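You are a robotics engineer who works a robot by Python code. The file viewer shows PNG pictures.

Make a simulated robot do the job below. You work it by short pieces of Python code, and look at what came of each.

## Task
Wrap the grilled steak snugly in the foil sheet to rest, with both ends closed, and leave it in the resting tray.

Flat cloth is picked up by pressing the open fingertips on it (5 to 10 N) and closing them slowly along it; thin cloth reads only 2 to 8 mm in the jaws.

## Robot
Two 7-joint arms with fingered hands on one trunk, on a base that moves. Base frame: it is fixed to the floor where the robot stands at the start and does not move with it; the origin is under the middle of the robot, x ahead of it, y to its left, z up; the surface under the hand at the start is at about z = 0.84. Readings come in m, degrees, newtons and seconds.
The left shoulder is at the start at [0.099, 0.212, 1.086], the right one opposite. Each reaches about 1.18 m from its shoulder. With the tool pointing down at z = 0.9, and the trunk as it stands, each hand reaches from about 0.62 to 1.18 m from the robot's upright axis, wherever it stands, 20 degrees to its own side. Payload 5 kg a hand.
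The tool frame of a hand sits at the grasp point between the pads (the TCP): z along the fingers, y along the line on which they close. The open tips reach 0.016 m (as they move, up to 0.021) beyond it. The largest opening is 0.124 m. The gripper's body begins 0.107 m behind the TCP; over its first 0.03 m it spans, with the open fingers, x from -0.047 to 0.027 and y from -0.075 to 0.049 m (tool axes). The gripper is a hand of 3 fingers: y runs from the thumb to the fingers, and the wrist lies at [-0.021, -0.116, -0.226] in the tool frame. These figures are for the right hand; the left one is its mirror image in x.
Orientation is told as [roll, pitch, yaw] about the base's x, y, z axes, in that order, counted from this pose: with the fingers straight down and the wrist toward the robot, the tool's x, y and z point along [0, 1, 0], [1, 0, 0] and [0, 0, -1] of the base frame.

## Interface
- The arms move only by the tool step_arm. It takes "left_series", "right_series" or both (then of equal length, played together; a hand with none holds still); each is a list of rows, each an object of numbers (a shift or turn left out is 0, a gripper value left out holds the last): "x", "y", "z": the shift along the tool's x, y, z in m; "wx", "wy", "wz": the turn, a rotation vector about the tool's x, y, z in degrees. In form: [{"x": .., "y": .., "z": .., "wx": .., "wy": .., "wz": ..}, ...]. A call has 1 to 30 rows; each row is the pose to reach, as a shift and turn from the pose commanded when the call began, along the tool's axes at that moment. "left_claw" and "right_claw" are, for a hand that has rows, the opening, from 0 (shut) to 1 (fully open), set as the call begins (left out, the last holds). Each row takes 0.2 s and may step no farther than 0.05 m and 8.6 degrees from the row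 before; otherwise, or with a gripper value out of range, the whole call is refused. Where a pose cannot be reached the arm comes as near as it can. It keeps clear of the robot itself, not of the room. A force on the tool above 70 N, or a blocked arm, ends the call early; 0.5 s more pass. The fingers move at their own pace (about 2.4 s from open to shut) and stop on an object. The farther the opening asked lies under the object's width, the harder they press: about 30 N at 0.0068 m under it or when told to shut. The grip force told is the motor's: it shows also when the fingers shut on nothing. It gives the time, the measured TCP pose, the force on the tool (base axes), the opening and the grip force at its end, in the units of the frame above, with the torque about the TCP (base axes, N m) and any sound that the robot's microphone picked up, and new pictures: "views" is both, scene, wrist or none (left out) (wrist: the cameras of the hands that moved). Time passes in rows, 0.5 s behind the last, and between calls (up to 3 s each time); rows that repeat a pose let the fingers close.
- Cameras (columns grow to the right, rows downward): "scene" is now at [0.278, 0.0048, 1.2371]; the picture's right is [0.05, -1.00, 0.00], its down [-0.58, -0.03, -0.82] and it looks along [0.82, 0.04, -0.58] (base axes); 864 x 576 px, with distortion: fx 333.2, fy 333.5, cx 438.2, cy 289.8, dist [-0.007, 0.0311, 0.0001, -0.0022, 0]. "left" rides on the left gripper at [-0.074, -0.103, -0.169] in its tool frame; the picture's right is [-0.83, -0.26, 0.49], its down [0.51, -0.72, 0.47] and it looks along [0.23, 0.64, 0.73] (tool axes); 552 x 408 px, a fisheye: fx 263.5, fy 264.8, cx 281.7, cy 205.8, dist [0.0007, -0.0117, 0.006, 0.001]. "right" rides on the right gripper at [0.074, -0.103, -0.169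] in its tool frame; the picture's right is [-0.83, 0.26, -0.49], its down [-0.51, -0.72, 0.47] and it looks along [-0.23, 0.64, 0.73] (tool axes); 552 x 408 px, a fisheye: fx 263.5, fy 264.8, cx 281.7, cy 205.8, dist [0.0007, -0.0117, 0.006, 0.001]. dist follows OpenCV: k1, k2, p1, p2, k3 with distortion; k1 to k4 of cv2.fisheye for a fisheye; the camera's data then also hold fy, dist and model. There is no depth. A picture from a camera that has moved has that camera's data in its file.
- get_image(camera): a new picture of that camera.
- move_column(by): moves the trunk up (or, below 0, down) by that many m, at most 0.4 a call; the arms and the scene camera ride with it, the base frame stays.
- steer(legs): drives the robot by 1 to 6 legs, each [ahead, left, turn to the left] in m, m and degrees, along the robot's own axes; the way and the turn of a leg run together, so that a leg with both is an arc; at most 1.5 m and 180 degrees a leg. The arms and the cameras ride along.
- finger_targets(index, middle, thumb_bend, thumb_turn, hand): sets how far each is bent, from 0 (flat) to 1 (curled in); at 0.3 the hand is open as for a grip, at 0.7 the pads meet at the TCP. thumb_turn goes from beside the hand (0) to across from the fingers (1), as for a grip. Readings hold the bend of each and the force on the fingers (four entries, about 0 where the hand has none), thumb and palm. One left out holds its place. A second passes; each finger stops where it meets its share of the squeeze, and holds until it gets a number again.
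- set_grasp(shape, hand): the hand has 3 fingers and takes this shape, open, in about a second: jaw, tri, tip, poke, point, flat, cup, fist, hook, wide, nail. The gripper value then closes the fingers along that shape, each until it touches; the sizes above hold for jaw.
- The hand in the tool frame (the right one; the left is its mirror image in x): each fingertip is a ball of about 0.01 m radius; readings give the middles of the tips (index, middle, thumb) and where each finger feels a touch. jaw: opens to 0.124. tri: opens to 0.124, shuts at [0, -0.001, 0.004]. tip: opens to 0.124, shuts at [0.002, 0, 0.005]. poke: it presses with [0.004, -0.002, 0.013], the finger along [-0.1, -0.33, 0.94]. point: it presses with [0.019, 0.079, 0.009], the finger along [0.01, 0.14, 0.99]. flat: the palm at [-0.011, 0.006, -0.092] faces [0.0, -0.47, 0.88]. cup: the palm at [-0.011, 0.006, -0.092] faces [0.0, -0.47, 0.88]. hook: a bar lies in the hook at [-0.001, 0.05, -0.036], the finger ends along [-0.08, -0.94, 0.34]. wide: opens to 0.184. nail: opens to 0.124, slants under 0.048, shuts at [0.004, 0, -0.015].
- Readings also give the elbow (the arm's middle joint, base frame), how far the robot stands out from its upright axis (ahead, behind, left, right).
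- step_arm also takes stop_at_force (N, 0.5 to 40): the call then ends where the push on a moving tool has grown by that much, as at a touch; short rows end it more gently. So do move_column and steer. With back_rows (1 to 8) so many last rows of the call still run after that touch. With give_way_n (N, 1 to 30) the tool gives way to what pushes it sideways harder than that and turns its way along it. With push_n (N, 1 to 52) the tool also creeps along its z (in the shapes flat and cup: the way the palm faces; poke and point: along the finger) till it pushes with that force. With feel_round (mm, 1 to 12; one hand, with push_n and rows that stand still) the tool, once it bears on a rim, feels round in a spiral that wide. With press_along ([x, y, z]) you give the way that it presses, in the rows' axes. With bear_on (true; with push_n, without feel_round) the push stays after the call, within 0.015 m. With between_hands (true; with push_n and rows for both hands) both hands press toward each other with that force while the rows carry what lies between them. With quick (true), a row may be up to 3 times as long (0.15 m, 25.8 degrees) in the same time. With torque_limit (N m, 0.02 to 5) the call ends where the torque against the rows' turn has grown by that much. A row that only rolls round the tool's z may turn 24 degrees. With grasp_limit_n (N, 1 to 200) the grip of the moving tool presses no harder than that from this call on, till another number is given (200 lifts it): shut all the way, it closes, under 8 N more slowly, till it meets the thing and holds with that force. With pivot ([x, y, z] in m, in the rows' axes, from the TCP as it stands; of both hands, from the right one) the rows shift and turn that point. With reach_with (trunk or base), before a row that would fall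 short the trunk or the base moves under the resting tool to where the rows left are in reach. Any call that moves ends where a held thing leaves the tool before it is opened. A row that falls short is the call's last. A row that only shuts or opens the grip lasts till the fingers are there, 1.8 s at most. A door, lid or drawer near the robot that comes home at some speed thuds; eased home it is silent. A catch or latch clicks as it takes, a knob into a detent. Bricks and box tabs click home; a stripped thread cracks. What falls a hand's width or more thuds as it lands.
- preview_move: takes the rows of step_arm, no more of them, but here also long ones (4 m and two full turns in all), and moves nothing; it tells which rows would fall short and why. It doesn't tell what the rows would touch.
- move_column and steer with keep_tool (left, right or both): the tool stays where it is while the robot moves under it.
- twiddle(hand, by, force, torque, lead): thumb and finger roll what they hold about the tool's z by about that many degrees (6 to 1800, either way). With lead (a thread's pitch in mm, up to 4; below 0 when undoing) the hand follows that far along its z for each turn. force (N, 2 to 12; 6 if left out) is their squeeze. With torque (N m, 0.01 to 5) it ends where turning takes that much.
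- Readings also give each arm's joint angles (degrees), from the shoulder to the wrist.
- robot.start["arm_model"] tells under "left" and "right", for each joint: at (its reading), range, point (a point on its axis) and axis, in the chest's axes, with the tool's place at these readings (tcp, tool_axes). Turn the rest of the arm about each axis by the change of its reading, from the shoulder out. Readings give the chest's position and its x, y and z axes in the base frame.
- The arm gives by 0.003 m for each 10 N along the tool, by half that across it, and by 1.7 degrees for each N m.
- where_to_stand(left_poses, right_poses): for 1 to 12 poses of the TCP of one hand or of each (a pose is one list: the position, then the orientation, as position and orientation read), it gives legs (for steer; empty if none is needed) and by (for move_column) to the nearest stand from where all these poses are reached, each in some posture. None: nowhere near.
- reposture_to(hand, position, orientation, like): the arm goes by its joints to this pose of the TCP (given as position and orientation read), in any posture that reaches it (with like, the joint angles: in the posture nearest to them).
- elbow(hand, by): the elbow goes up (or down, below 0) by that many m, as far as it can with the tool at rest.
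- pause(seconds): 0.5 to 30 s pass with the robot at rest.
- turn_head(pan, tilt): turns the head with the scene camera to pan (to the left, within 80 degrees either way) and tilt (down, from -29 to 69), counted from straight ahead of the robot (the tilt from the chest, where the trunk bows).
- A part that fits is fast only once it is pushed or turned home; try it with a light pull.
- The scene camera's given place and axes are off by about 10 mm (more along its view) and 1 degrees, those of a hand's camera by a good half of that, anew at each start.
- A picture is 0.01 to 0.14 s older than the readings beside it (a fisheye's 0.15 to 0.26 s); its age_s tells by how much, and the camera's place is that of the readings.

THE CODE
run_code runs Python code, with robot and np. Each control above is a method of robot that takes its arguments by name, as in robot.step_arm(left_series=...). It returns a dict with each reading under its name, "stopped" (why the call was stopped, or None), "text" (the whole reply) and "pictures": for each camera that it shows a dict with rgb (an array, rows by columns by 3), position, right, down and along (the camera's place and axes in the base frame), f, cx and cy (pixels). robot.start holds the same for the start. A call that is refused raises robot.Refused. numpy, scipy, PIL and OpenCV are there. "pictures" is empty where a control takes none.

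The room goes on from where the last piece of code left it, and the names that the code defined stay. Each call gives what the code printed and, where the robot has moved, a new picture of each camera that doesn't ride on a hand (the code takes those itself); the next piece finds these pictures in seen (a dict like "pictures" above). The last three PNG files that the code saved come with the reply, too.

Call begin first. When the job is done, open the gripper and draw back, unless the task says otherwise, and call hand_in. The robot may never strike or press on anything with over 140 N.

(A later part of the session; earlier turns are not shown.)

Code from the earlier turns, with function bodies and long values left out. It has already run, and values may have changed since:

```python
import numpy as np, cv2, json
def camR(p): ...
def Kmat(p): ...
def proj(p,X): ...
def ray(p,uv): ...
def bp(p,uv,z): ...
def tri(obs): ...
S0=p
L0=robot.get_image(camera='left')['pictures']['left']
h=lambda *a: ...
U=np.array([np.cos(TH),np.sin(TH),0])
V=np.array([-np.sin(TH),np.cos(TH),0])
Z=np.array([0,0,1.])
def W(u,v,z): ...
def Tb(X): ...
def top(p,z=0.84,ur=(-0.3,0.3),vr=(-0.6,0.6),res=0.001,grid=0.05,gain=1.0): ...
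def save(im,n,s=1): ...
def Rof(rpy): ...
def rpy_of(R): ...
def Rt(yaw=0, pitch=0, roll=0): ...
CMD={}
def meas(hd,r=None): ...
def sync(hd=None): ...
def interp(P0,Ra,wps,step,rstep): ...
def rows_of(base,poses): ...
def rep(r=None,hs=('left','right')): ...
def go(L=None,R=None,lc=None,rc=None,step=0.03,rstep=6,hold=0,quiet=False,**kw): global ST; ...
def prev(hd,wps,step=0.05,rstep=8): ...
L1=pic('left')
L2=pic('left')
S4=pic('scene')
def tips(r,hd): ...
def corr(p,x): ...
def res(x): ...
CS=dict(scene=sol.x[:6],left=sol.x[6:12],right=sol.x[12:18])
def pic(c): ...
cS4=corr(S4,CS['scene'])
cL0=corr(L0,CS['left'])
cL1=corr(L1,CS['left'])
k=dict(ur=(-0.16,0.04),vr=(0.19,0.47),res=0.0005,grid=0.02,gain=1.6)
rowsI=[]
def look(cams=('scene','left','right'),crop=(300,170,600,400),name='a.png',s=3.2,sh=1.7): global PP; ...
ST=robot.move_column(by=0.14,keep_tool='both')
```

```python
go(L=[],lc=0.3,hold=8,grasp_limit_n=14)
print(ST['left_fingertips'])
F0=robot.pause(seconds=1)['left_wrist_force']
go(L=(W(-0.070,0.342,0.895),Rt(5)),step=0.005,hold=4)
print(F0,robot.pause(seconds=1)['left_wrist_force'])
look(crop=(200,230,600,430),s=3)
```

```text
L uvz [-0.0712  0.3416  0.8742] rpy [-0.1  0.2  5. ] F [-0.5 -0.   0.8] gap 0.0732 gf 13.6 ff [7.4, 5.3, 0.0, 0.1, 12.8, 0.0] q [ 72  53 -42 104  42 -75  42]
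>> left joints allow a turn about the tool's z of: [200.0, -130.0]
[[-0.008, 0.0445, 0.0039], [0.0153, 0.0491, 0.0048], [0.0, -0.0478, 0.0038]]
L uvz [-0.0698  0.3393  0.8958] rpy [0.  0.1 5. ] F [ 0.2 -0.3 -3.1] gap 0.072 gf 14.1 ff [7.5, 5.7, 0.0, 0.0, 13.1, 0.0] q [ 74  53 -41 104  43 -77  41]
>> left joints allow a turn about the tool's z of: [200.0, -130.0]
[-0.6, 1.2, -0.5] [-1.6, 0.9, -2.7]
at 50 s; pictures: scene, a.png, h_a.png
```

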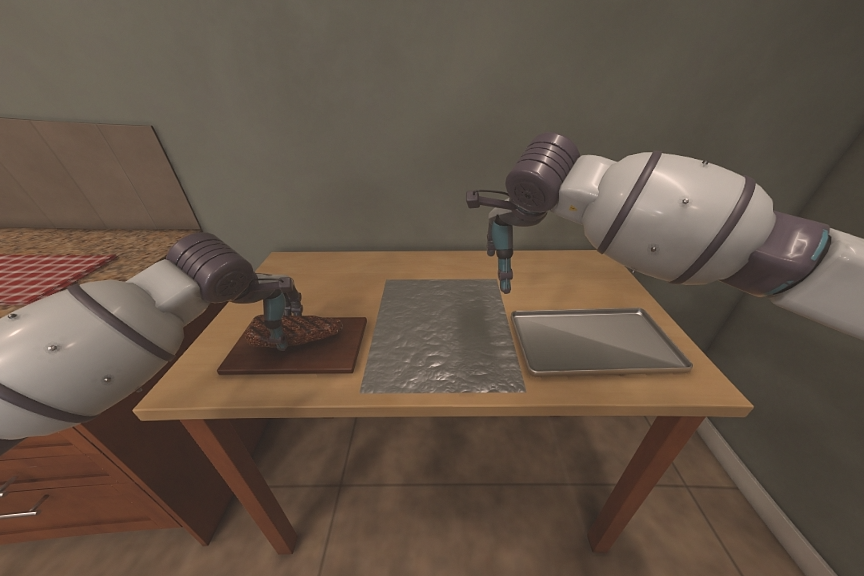

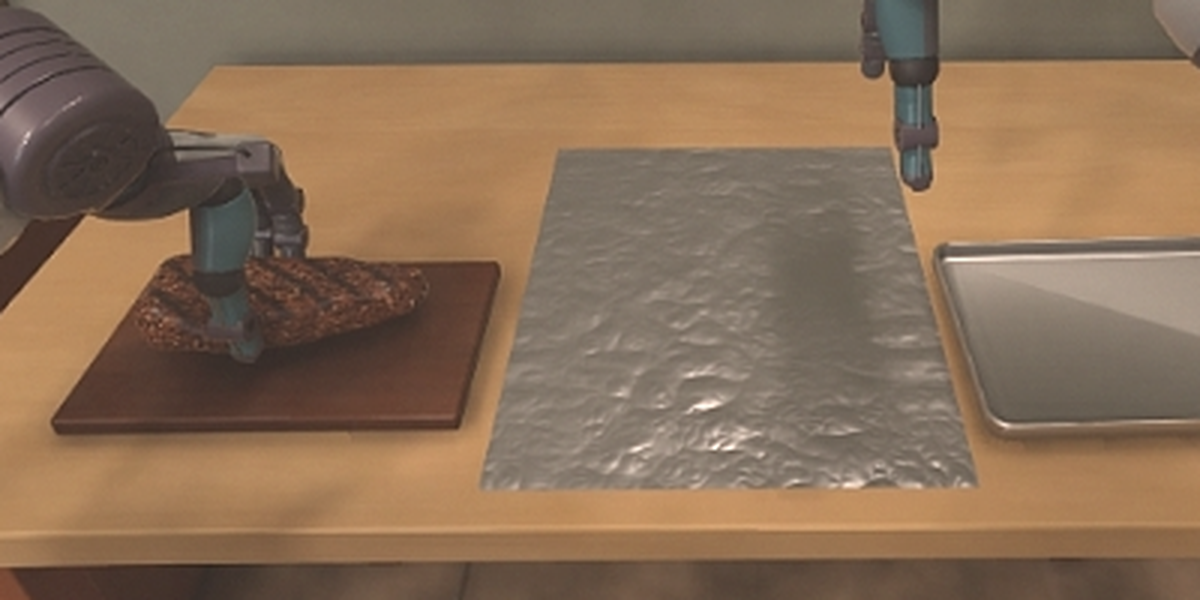

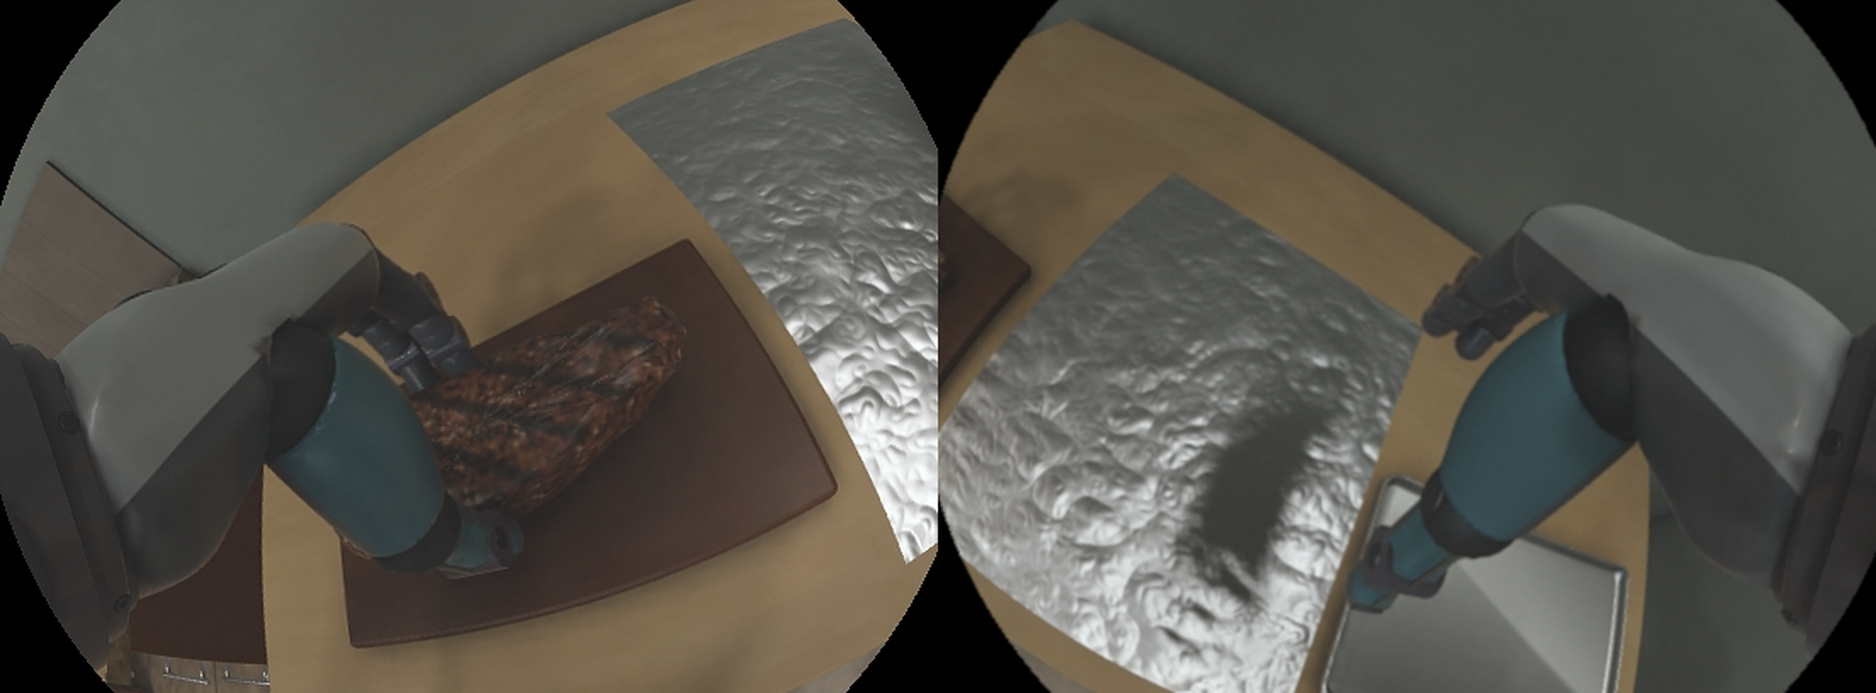

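```python
go(R=(W(-0.02,-0.26,1.0),Rt()))
go(L=[(W(-0.070,0.342,0.905),Rt(5)),(W(-0.013,0.0175,0.905),Rt(0)),(W(-0.013,0.0175,0.872),Rt(0))],step=0.014,hold=2)
ST=robot.turn_head(pan=0,tilt=42)
look(crop=(300,190,600,390),s=3)
k=dict(ur=(-0.22,0.22),vr=(-0.2,0.2),res=0.0008,grid=0.05,gain=1.2)
save(np.hstack([top(PP[c],z=0.87,**k) for c in PP]),'t.png')
```

```text
R uvz [-0.0195 -0.2601  1.0009] rpy [ 0.1 -0.1 -0.3] F [ 0.2 -0.2  0.7] gap 0.1171 gf 0.0 ff [0.0, 0.1, 0.0, 0.0, 0.1, 0.1] q [ 106   52  -71   99 -123   73 -133]
>> right joints allow a turn about the tool's z of: [320.0, -30.0]
L uvz [-0.012   0.0167  0.872 ] rpy [0.1 0.  0.1] F [ 0.2  0.3 -3.4] gap 0.0716 gf 14.0 ff [8.0, 5.1, 0.0, 0.0, 13.0, 0.0] q [ 84  21 -55  92  27 -86  50]
>> left joints allow a turn about the tool's z of: [170.0, -50.0]
at 61 s; pictures: scene, a.png, h_a.png, t.png
```

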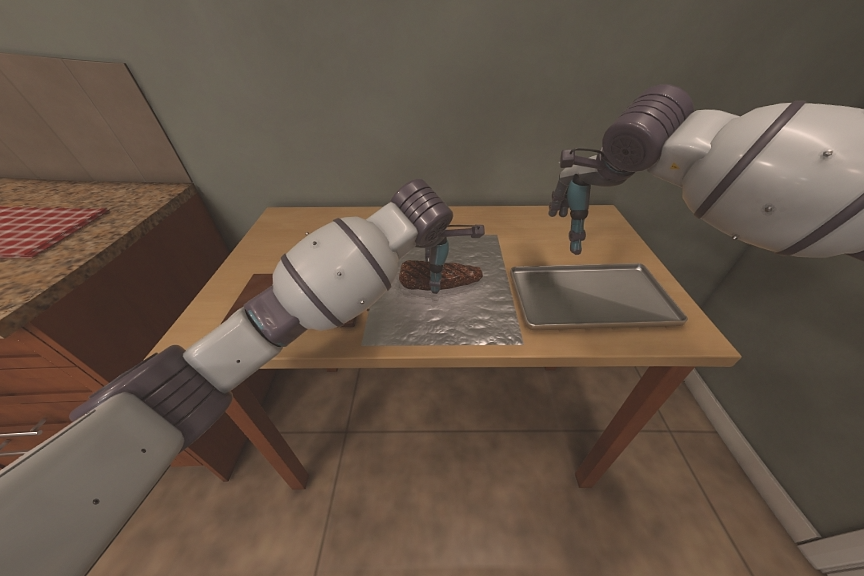

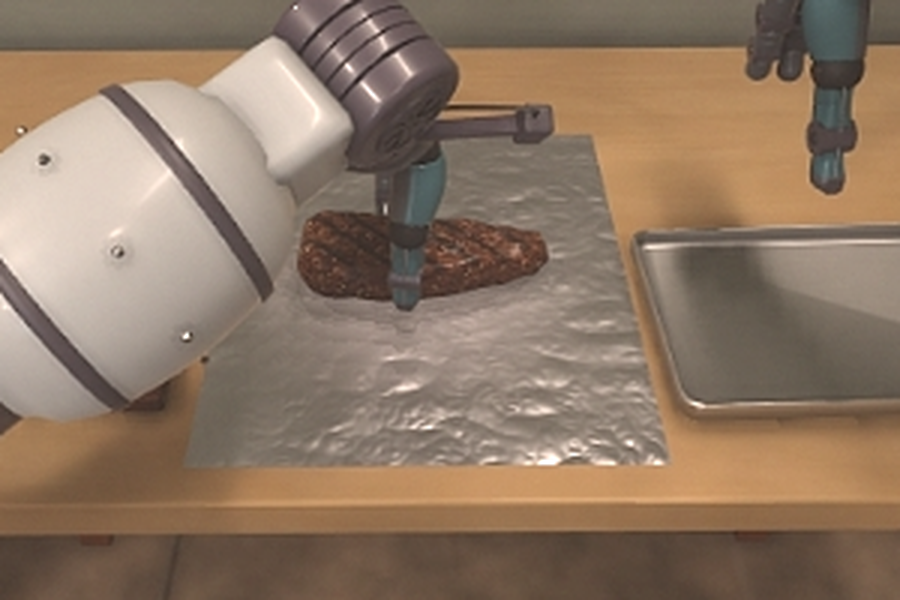

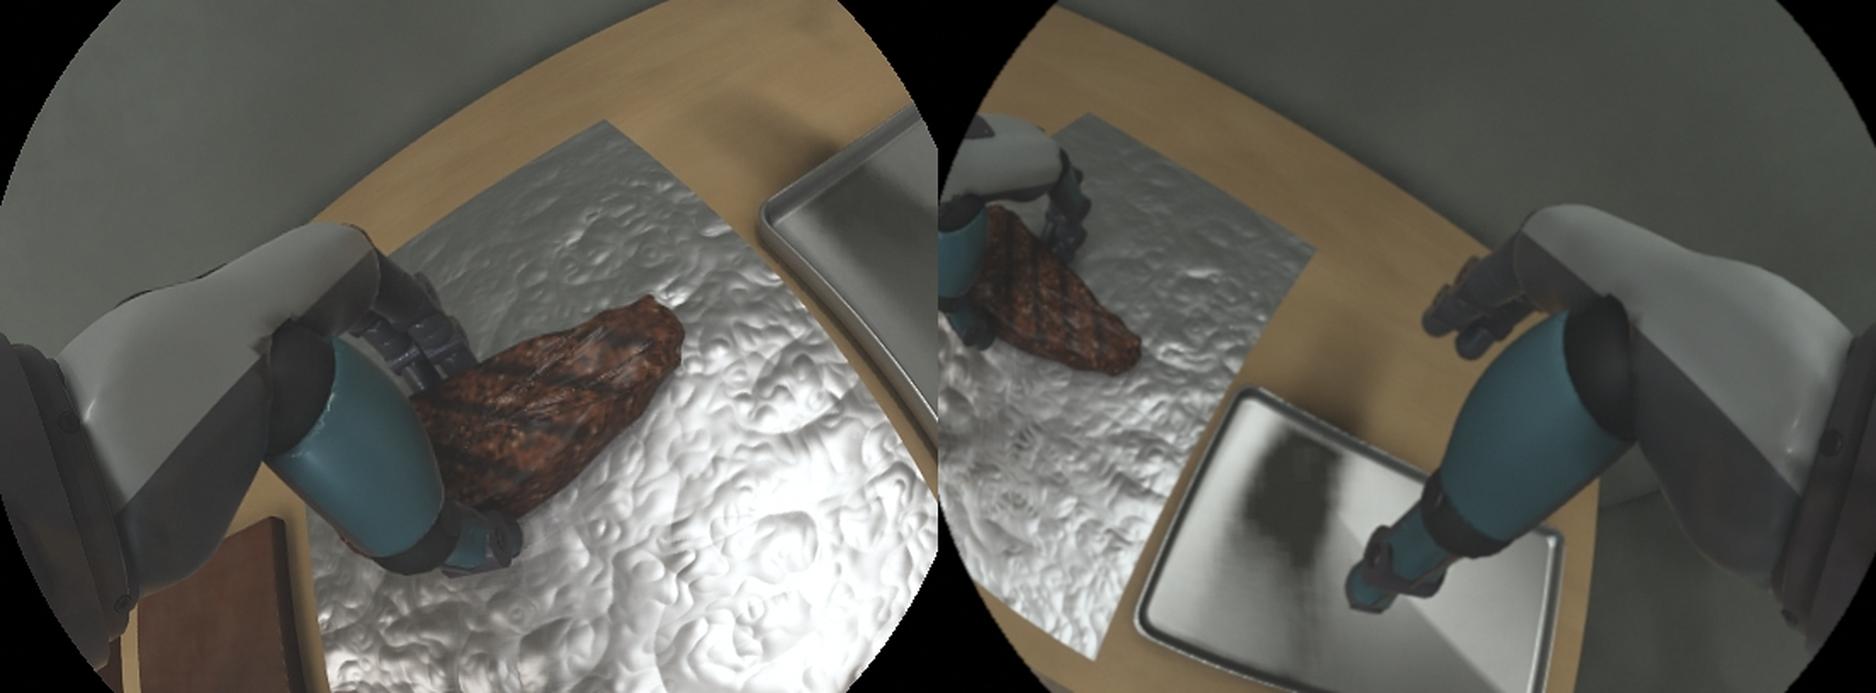

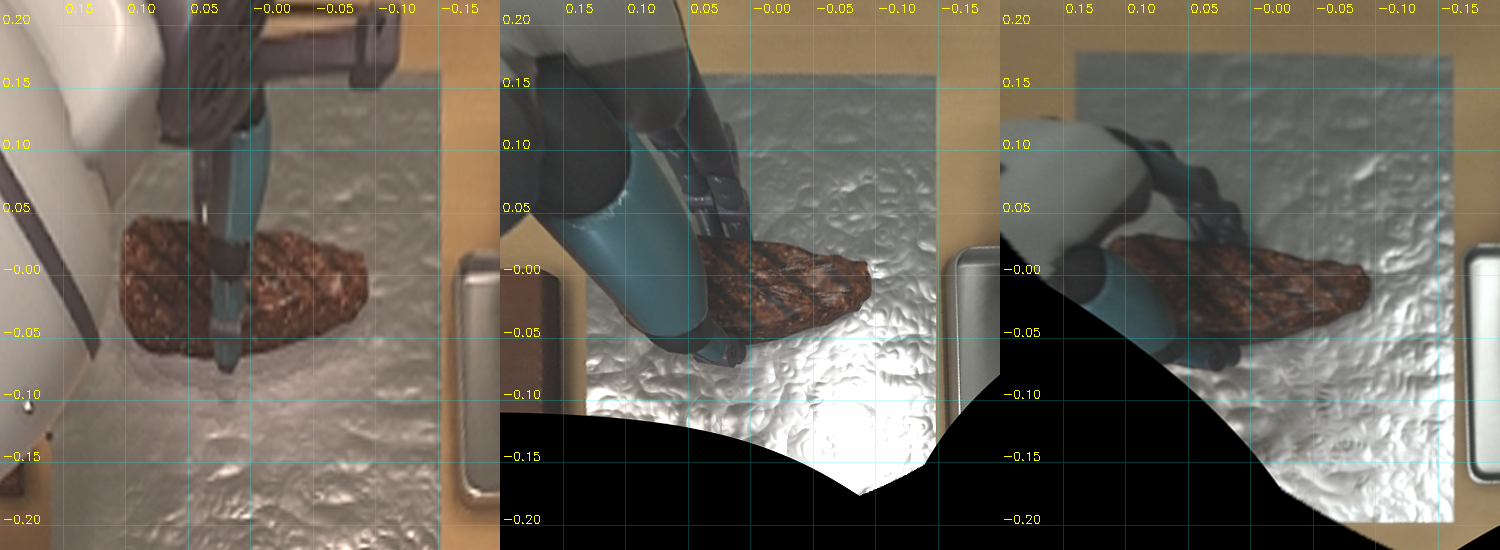

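```python
go(L=(W(-0.014,0.0165,0.858),Rt(0)),step=0.002,stop_at_force=3.5)
print(robot.pause(seconds=1)['left_wrist_force'])
```

```text
L uvz [-0.0126  0.0148  0.8588] rpy [0.1 0.  0.1] F [ 0.2 -0.1 -0.7] gap 0.0716 gf 14.0 ff [8.0, 5.2, 0.0, 0.0, 13.3, 0.0] q [ 83  21 -55  91  26 -85  51]
>> left joints allow a turn about the tool's z of: [170.0, -130.0]
[-0.4, -0.1, -1.8]
at 66 s; pictures: scene
```

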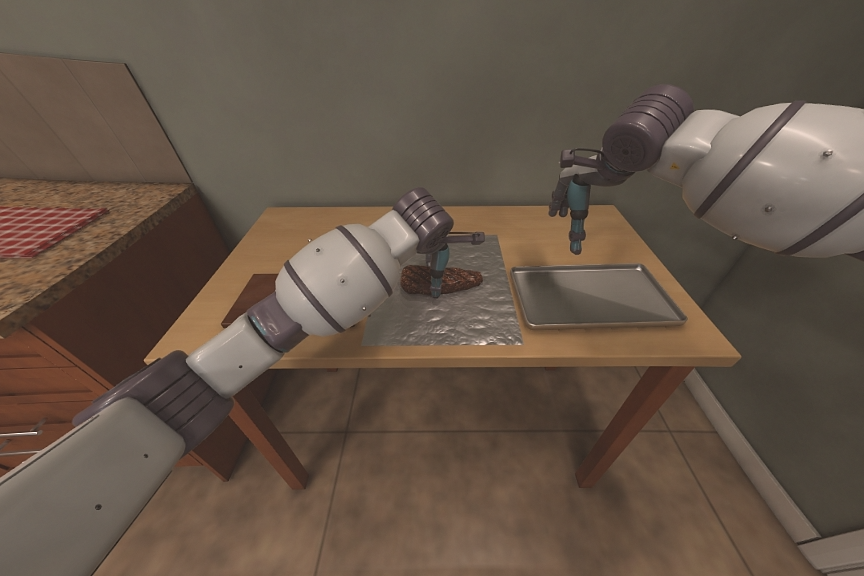

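```python
P=Tb(CMD['left'][0])
go(L=(W(P[0],P[1],0.8595),Rt(0)),lc=0.85,hold=5)
go(L=[(W(P[0],P[1],0.93),Rt(0)),(W(-0.08,0.17,1.0),Rt(0))],step=0.02)
look(crop=(300,200,600,380),s=4)
save(np.hstack([top(PP[c],z=0.858,**k) for c in PP]),'t.png')
```

```text
L uvz [-0.0137  0.016   0.86  ] rpy [0.1 0.  0.1] F [-0.8 -0.7 -0.7] gap 0.1061 gf 0.0 ff [0.0, 0.0, 0.0, 0.0, 0.0, 0.0] q [ 83  21 -55  91  26 -85  51]
>> left joints allow a turn about the tool's z of: [170.0, -130.0]
L uvz [-0.0804  0.1691  1.0008] rpy [-0.  -0.1 -0. ] F [ 0.2 -0.4  0.7] gap 0.1054 gf 0.0 ff [0.0, 0.0, 0.0, 0.0, 0.0, 0.0] q [ 85  38 -44 110  40 -95  46]
>> left joints allow a turn about the tool's z of: [210.0, -120.0]
at 73 s; pictures: scene, a.png, h_a.png, t.png
```

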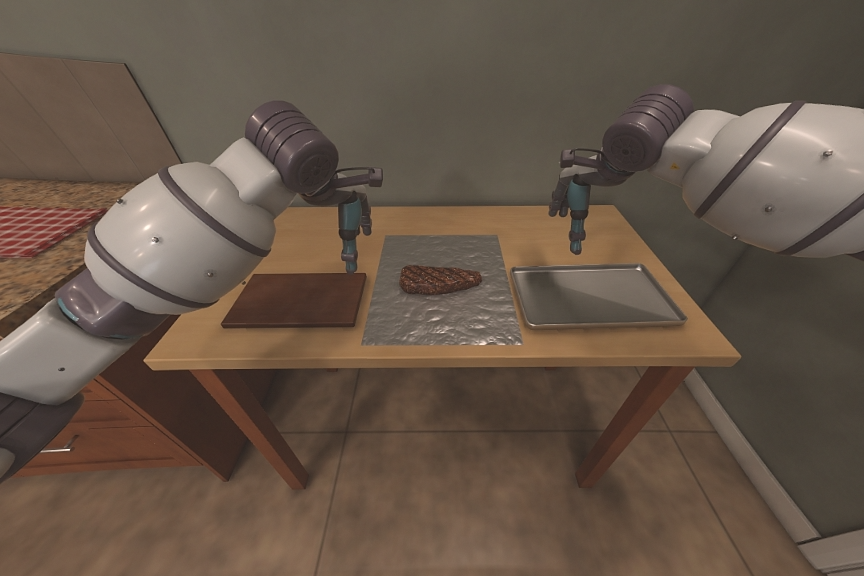

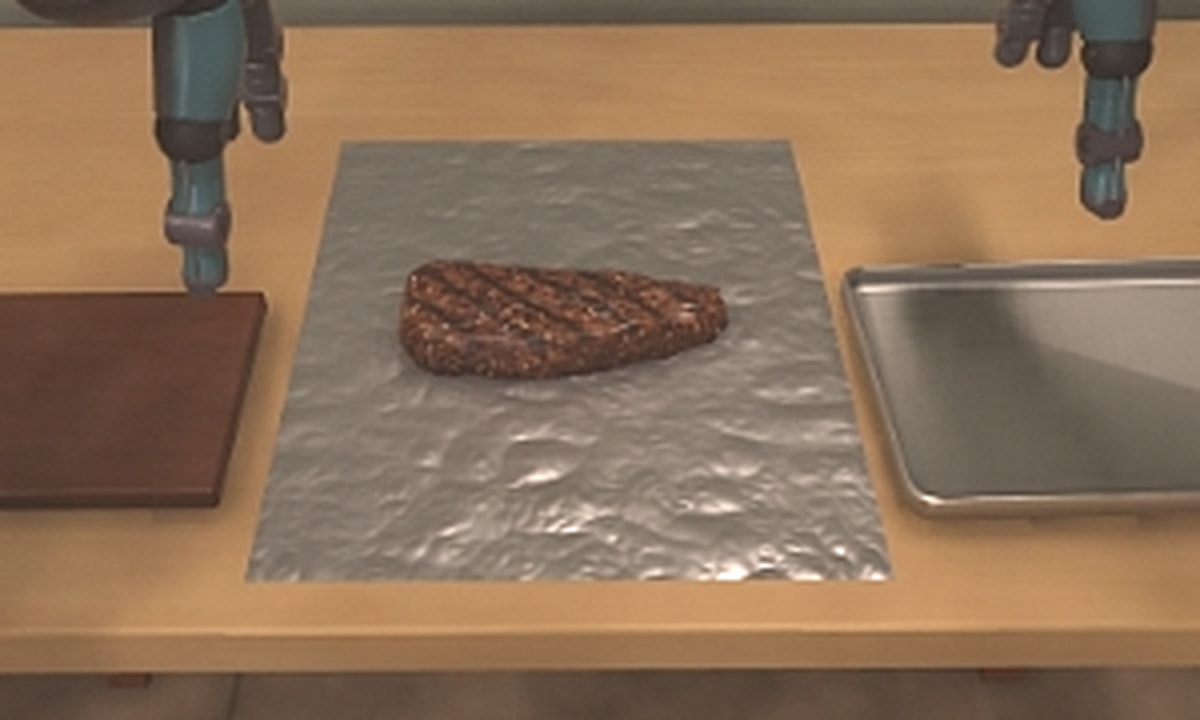

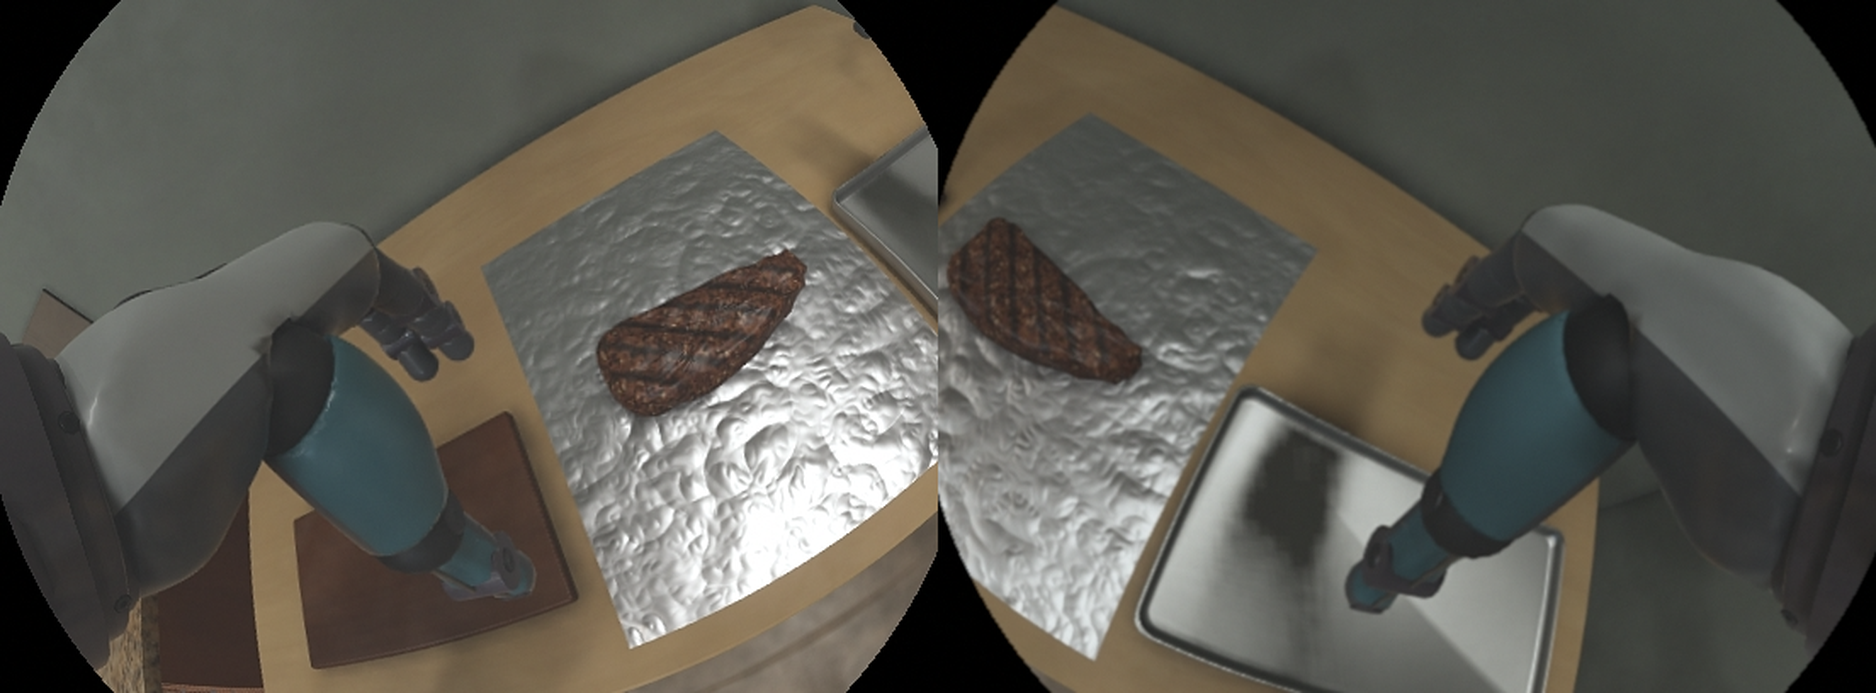

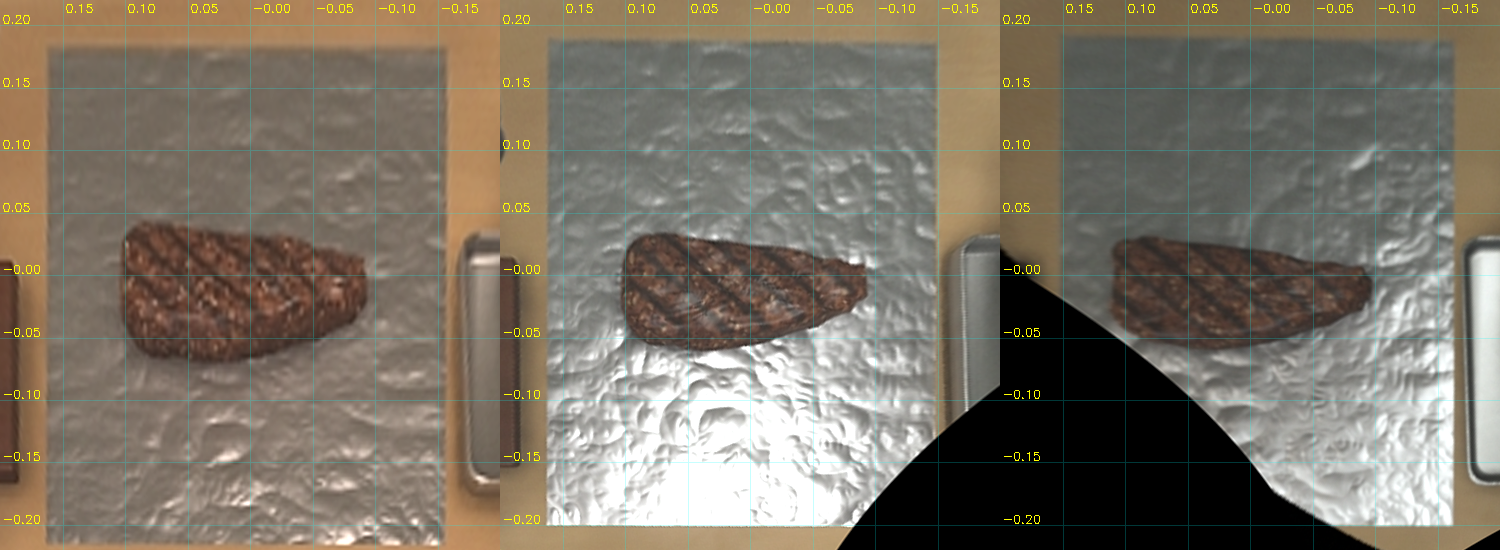

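```python
vL,vR=0.108,-0.102
go(L=(W(-0.168,vL,0.92),Rt(0,1)),R=(W(-0.168,vR,0.92),Rt(0,1)),lc=0.363,rc=0.363,hold=3,grasp_limit_n=10)
go(L=(W(-0.168,vL,0.864),Rt(0,1)),R=(W(-0.168,vR,0.864),Rt(0,1)),step=0.012,hold=3)
print(Tb(tips(ST,'left')),Tb(tips(ST,'right')))
look(crop=(300,200,600,380),s=4)
```

```text
L uvz [-0.1683  0.1053  0.9195] rpy [0.1 0.7 0.2] F [ 0.4 -0.3 -0.2] gap 0.0449 gf 0.1 ff [0.0, 0.1, 0.1, 0.1, 0.1, 0.0] q [ 77  37 -49 121  33 -98  56]
R uvz [-0.1668 -0.1009  0.9206] rpy [-0.   0.9 -0.4] F [-0.8  0.   0.6] gap 0.0458 gf 0.1 ff [0.0, 0.1, 0.0, 0.1, 0.1, 0.0] q [  98   46  -76  121 -136   85 -108]
>> left joints allow a turn about the tool's z of: [230.0, -100.0]
>> right joints allow a turn about the tool's z of: [290.0, -50.0]
L uvz [-0.1667  0.107   0.8631] rpy [0.1 0.7 0.2] F [-0.3  0.9 -1. ] gap 0.0449 gf 0.0 ff [0.0, 0.0, 0.0, 0.0, 0.0, 0.0] q [ 73  38 -52 119  29 -92  57]
R uvz [-0.1678 -0.1005  0.8651] rpy [-0.   0.9 -0.4] F [-0.2 -0.1 -0.8] gap 0.046 gf 0.1 ff [0.0, 0.1, 0.1, 0.0, 0.0, 0.0] q [  95   46  -79  119 -141   81 -106]
>> left joints allow a turn about the tool's z of: [230.0, -100.0]
>> right joints allow a turn about the tool's z of: [290.0, -50.0]
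[[-0.1346  0.0981  0.8578]
 [-0.1342  0.1218  0.8571]
 [-0.201   0.107   0.8598]] [[-0.1365 -0.0924  0.8595]
 [-0.136  -0.1156  0.8599]
 [-0.2007 -0.1     0.8624]]
at 79 s; pictures: scene, a.png, h_a.png
```

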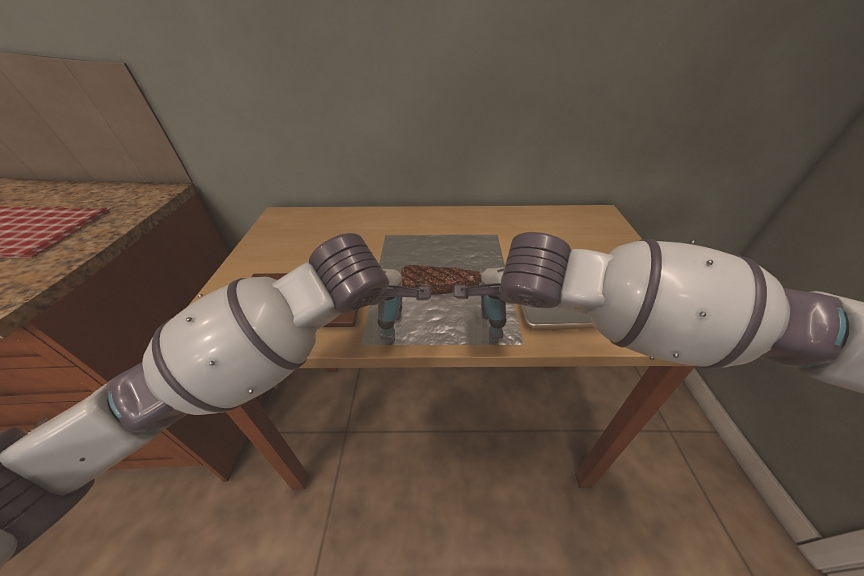

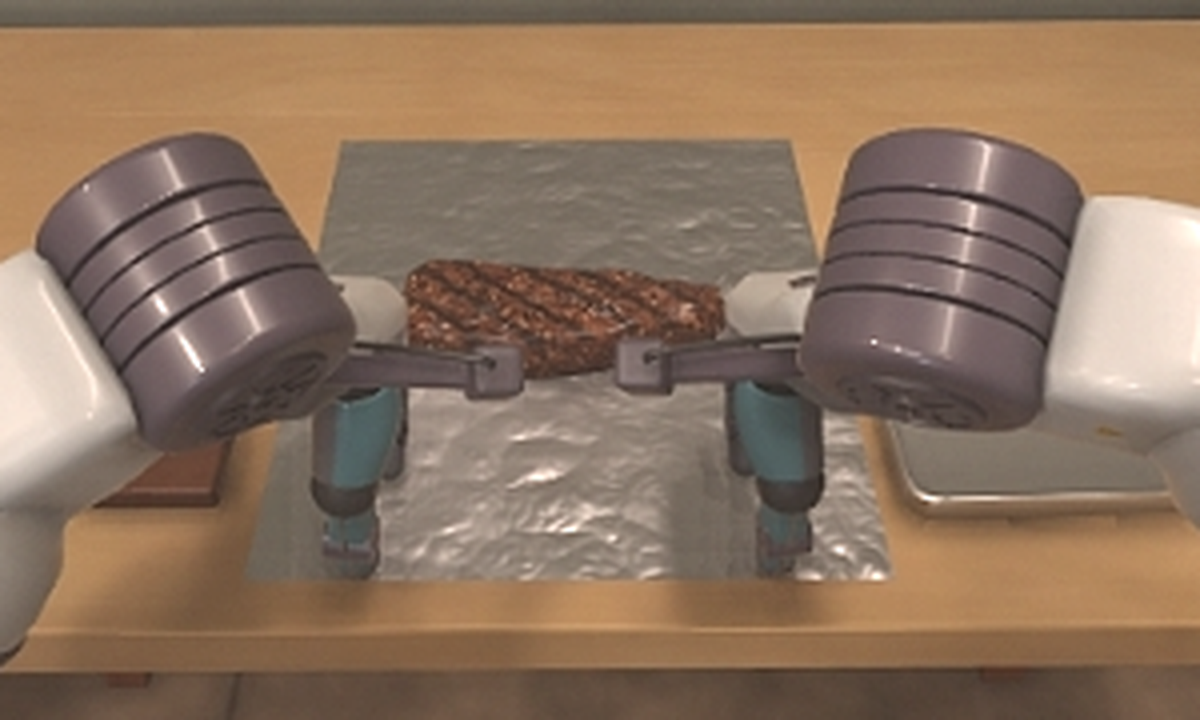

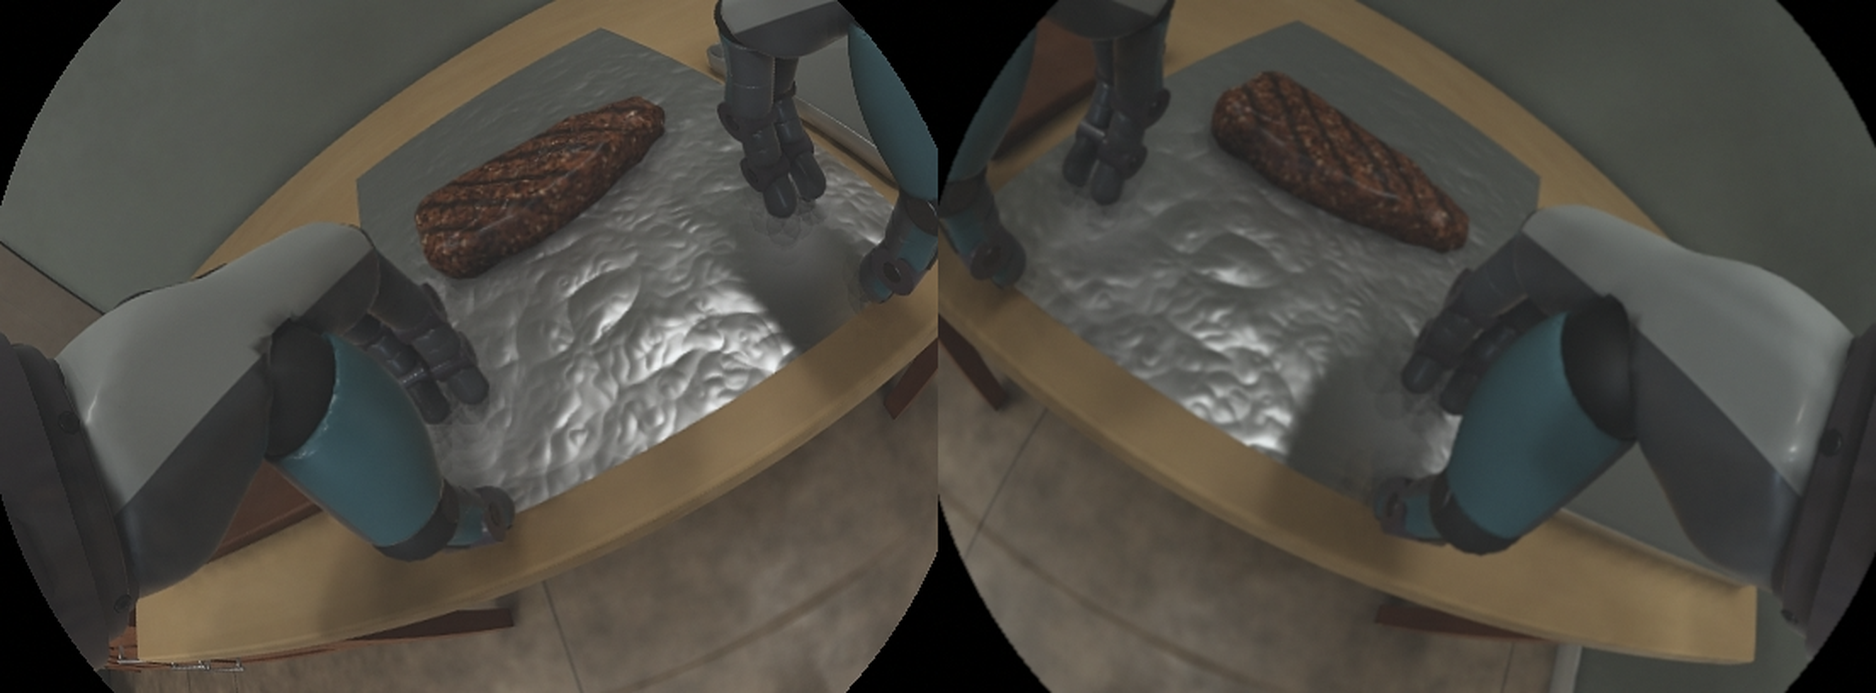

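```python
go(L=(W(-0.175,vL,0.859),Rt(0,-1.2)),R=(W(-0.175,vR,0.859),Rt(0,-1.2)),step=0.004,hold=1)
go(L=[],R=[],hold=8,push_n=5)
print(Tb(tips(ST,'left')),Tb(tips(ST,'right')))
def shift(hd,du=0,dv=0,dz=0,R=None): return (CMD[hd][0]+du*U+dv*V+dz*Z,CMD[hd][1] if R is None else R)
go(L=shift('left',0.010),R=shift('right',0.010),lc=0.18,rc=0.18,step=0.003,hold=3,push_n=5)
print(Tb(tips(ST,'left')),Tb(tips(ST,'right')))
look(crop=(300,200,600,380),s=4)
```

```text
L uvz [-0.1742  0.1071  0.8582] rpy [-0.  -1.4  0.3] F [0.5 0.4 0.3] gap 0.0449 gf 0.1 ff [0.0, 0.0, 0.0, 0.0, 0.1, 0.0] q [ 72  39 -52 121  26 -91  58]
R uvz [-0.1736 -0.1015  0.8594] rpy [ 0.  -1.3 -0.5] F [-0.2 -0.4 -0.5] gap 0.046 gf 0.0 ff [0.1, 0.0, 0.0, 0.0, 0.1, 0.1] q [  94   47  -80  121 -145   81 -105]
>> left joints allow a turn about the tool's z of: [240.0, -100.0]
>> right joints allow a turn about the tool's z of: [290.0, -50.0]
L uvz [-0.1746  0.1048  0.8568] rpy [-0.1 -1.2  0.2] F [-1.   1.   4.8] gap 0.0447 gf 0.0 ff [0.1, 0.0, 0.1, 0.1, 5.0, 0.0] q [ 71  39 -52 121  26 -91  58]
R uvz [-0.174  -0.1002  0.8565] rpy [ 0.1 -1.2 -0.3] F [0.7 0.3 6.4] gap 0.0452 gf 0.1 ff [0.1, 0.1, 0.1, 0.1, 5.6, 0.0] q [  94   47  -80  121 -145   81 -105]
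>> left joints allow a turn about the tool's z of: [240.0, -100.0]
>> right joints allow a turn about the tool's z of: [290.0, -50.0]
[[-0.1424  0.0959  0.8526]
 [-0.142   0.1196  0.8519]
 [-0.2083  0.1042  0.8524]] [[-0.1426 -0.0921  0.8521]
 [-0.1421 -0.1152  0.8524]
 [-0.2069 -0.0997  0.8526]]
L uvz [-0.1649  0.1065  0.8564] rpy [ 0.1 -1.3  0.3] F [-1.7 -0.3  4.8] gap 0.0229 gf 0.0 ff [0.1, 0.0, 0.0, 0.0, 4.4, 0.0] q [ 72  38 -52 119  27 -90  57]
R uvz [-0.1641 -0.1006  0.8545] rpy [ 0.1 -1.3 -0.5] F [1.4 0.2 6.7] gap 0.0164 gf 0.8 ff [0.2, 0.0, 0.0, 0.1, 6.1, 0.0] q [  94   46  -80  119 -145   80 -105]
>> left joints allow a turn about the tool's z of: [230.0, -100.0]
>> right joints allow a turn about the tool's z of: [290.0, -50.0]
[[-0.1448  0.0986  0.8513]
 [-0.1438  0.1218  0.8517]
 [-0.1867  0.1067  0.8527]] [[-0.1487 -0.0933  0.8507]
 [-0.1478 -0.1156  0.8493]
 [-0.1782 -0.1002  0.8521]]
at 84 s; pictures: scene, a.png, h_a.png
```

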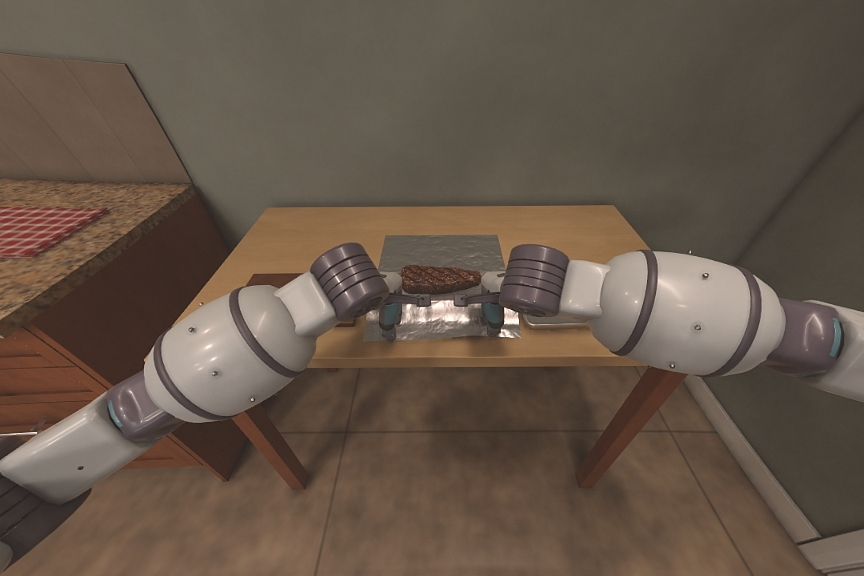

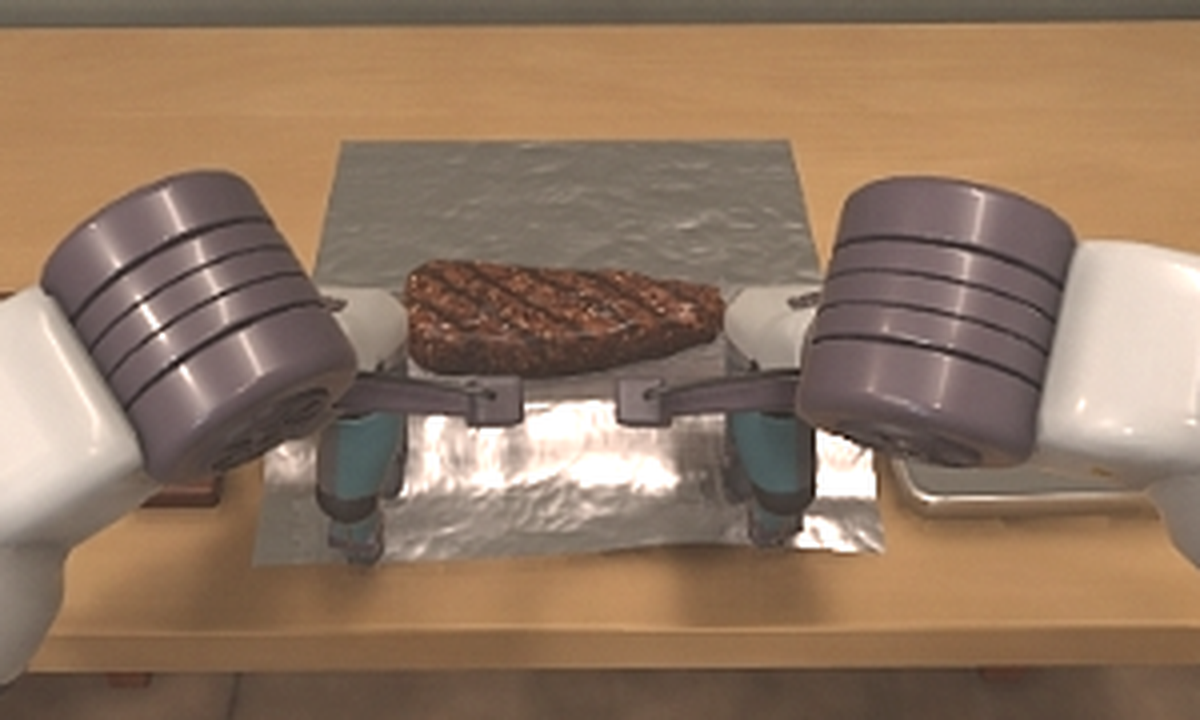

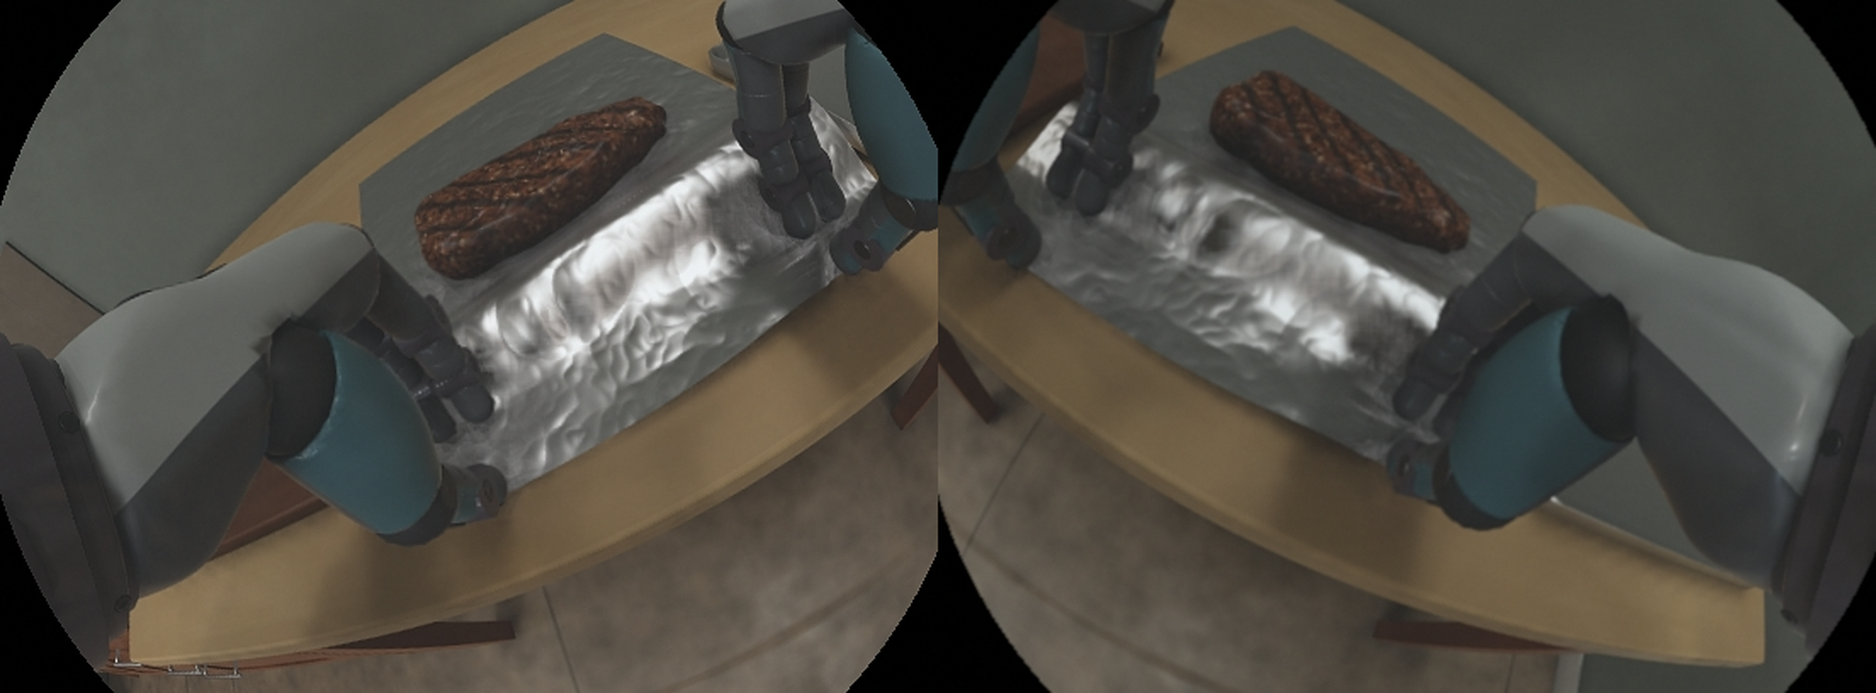

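```python
go(L=shift('left',-0.016),R=shift('right',-0.022),step=0.003,hold=1,push_n=4)
print(Tb(tips(ST,'left')),Tb(tips(ST,'right')))
go(L=shift('left',dz=0.04),R=shift('right',dz=0.04),step=0.01,hold=2)
look(crop=(300,200,600,380),s=4)
```

```text
L uvz [-0.173   0.1067  0.8569] rpy [ 0.1 -1.4  0.3] F [ 1.2 -1.4  1.1] gap 0.0226 gf 0.2 ff [0.0, 0.0, 0.1, 0.0, 0.7, 0.0] q [ 71  39 -52 121  26 -91  58]
R uvz [-0.1737 -0.1009  0.8574] rpy [ 0.1 -1.2 -0.5] F [1.  0.4 2.9] gap 0.0215 gf 0.1 ff [0.0, 0.0, 0.0, 0.1, 3.3, 0.0] q [  94   47  -79  121 -145   81 -105]
STOPPED stopped in row 7 (right hand): the held thing left the tool; the commanded pose is now the measured one
>> left joints allow a turn about the tool's z of: [240.0, -100.0]
>> right joints allow a turn about the tool's z of: [290.0, -50.0]
>> stopped in row 7 (right hand): the held thing left the tool; the commanded pose is now the measured one
[[-0.153   0.0988  0.8519]
 [-0.152   0.122   0.8522]
 [-0.1978  0.1081  0.8523]] [[-0.153  -0.0935  0.8523]
 [-0.1524 -0.1165  0.8536]
 [-0.1966 -0.1004  0.8526]]
L uvz [-0.174   0.1063  0.8971] rpy [ 0.1 -1.4  0.3] F [-0.7 -0.4  0.3] gap 0.0227 gf 0.0 ff [0.0, 0.0, 0.1, 0.1, 0.0, 0.0] q [ 74  38 -50 122  29 -95  57]
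R uvz [-0.1764 -0.0994  0.8954] rpy [ 0.1 -1.2 -0.5] F [-0.1  0.2 -0.3] gap 0.0217 gf 0.1 ff [0.0, 0.1, 0.0, 0.0, 0.0, 0.0] q [  96   47  -78  123 -142   84 -105]
>> left joints allow a turn about the tool's z of: [240.0, -30.0]
>> right joints allow a turn about the tool's z of: [290.0, -50.0]
at 87 s; pictures: scene, a.png, h_a.png
```

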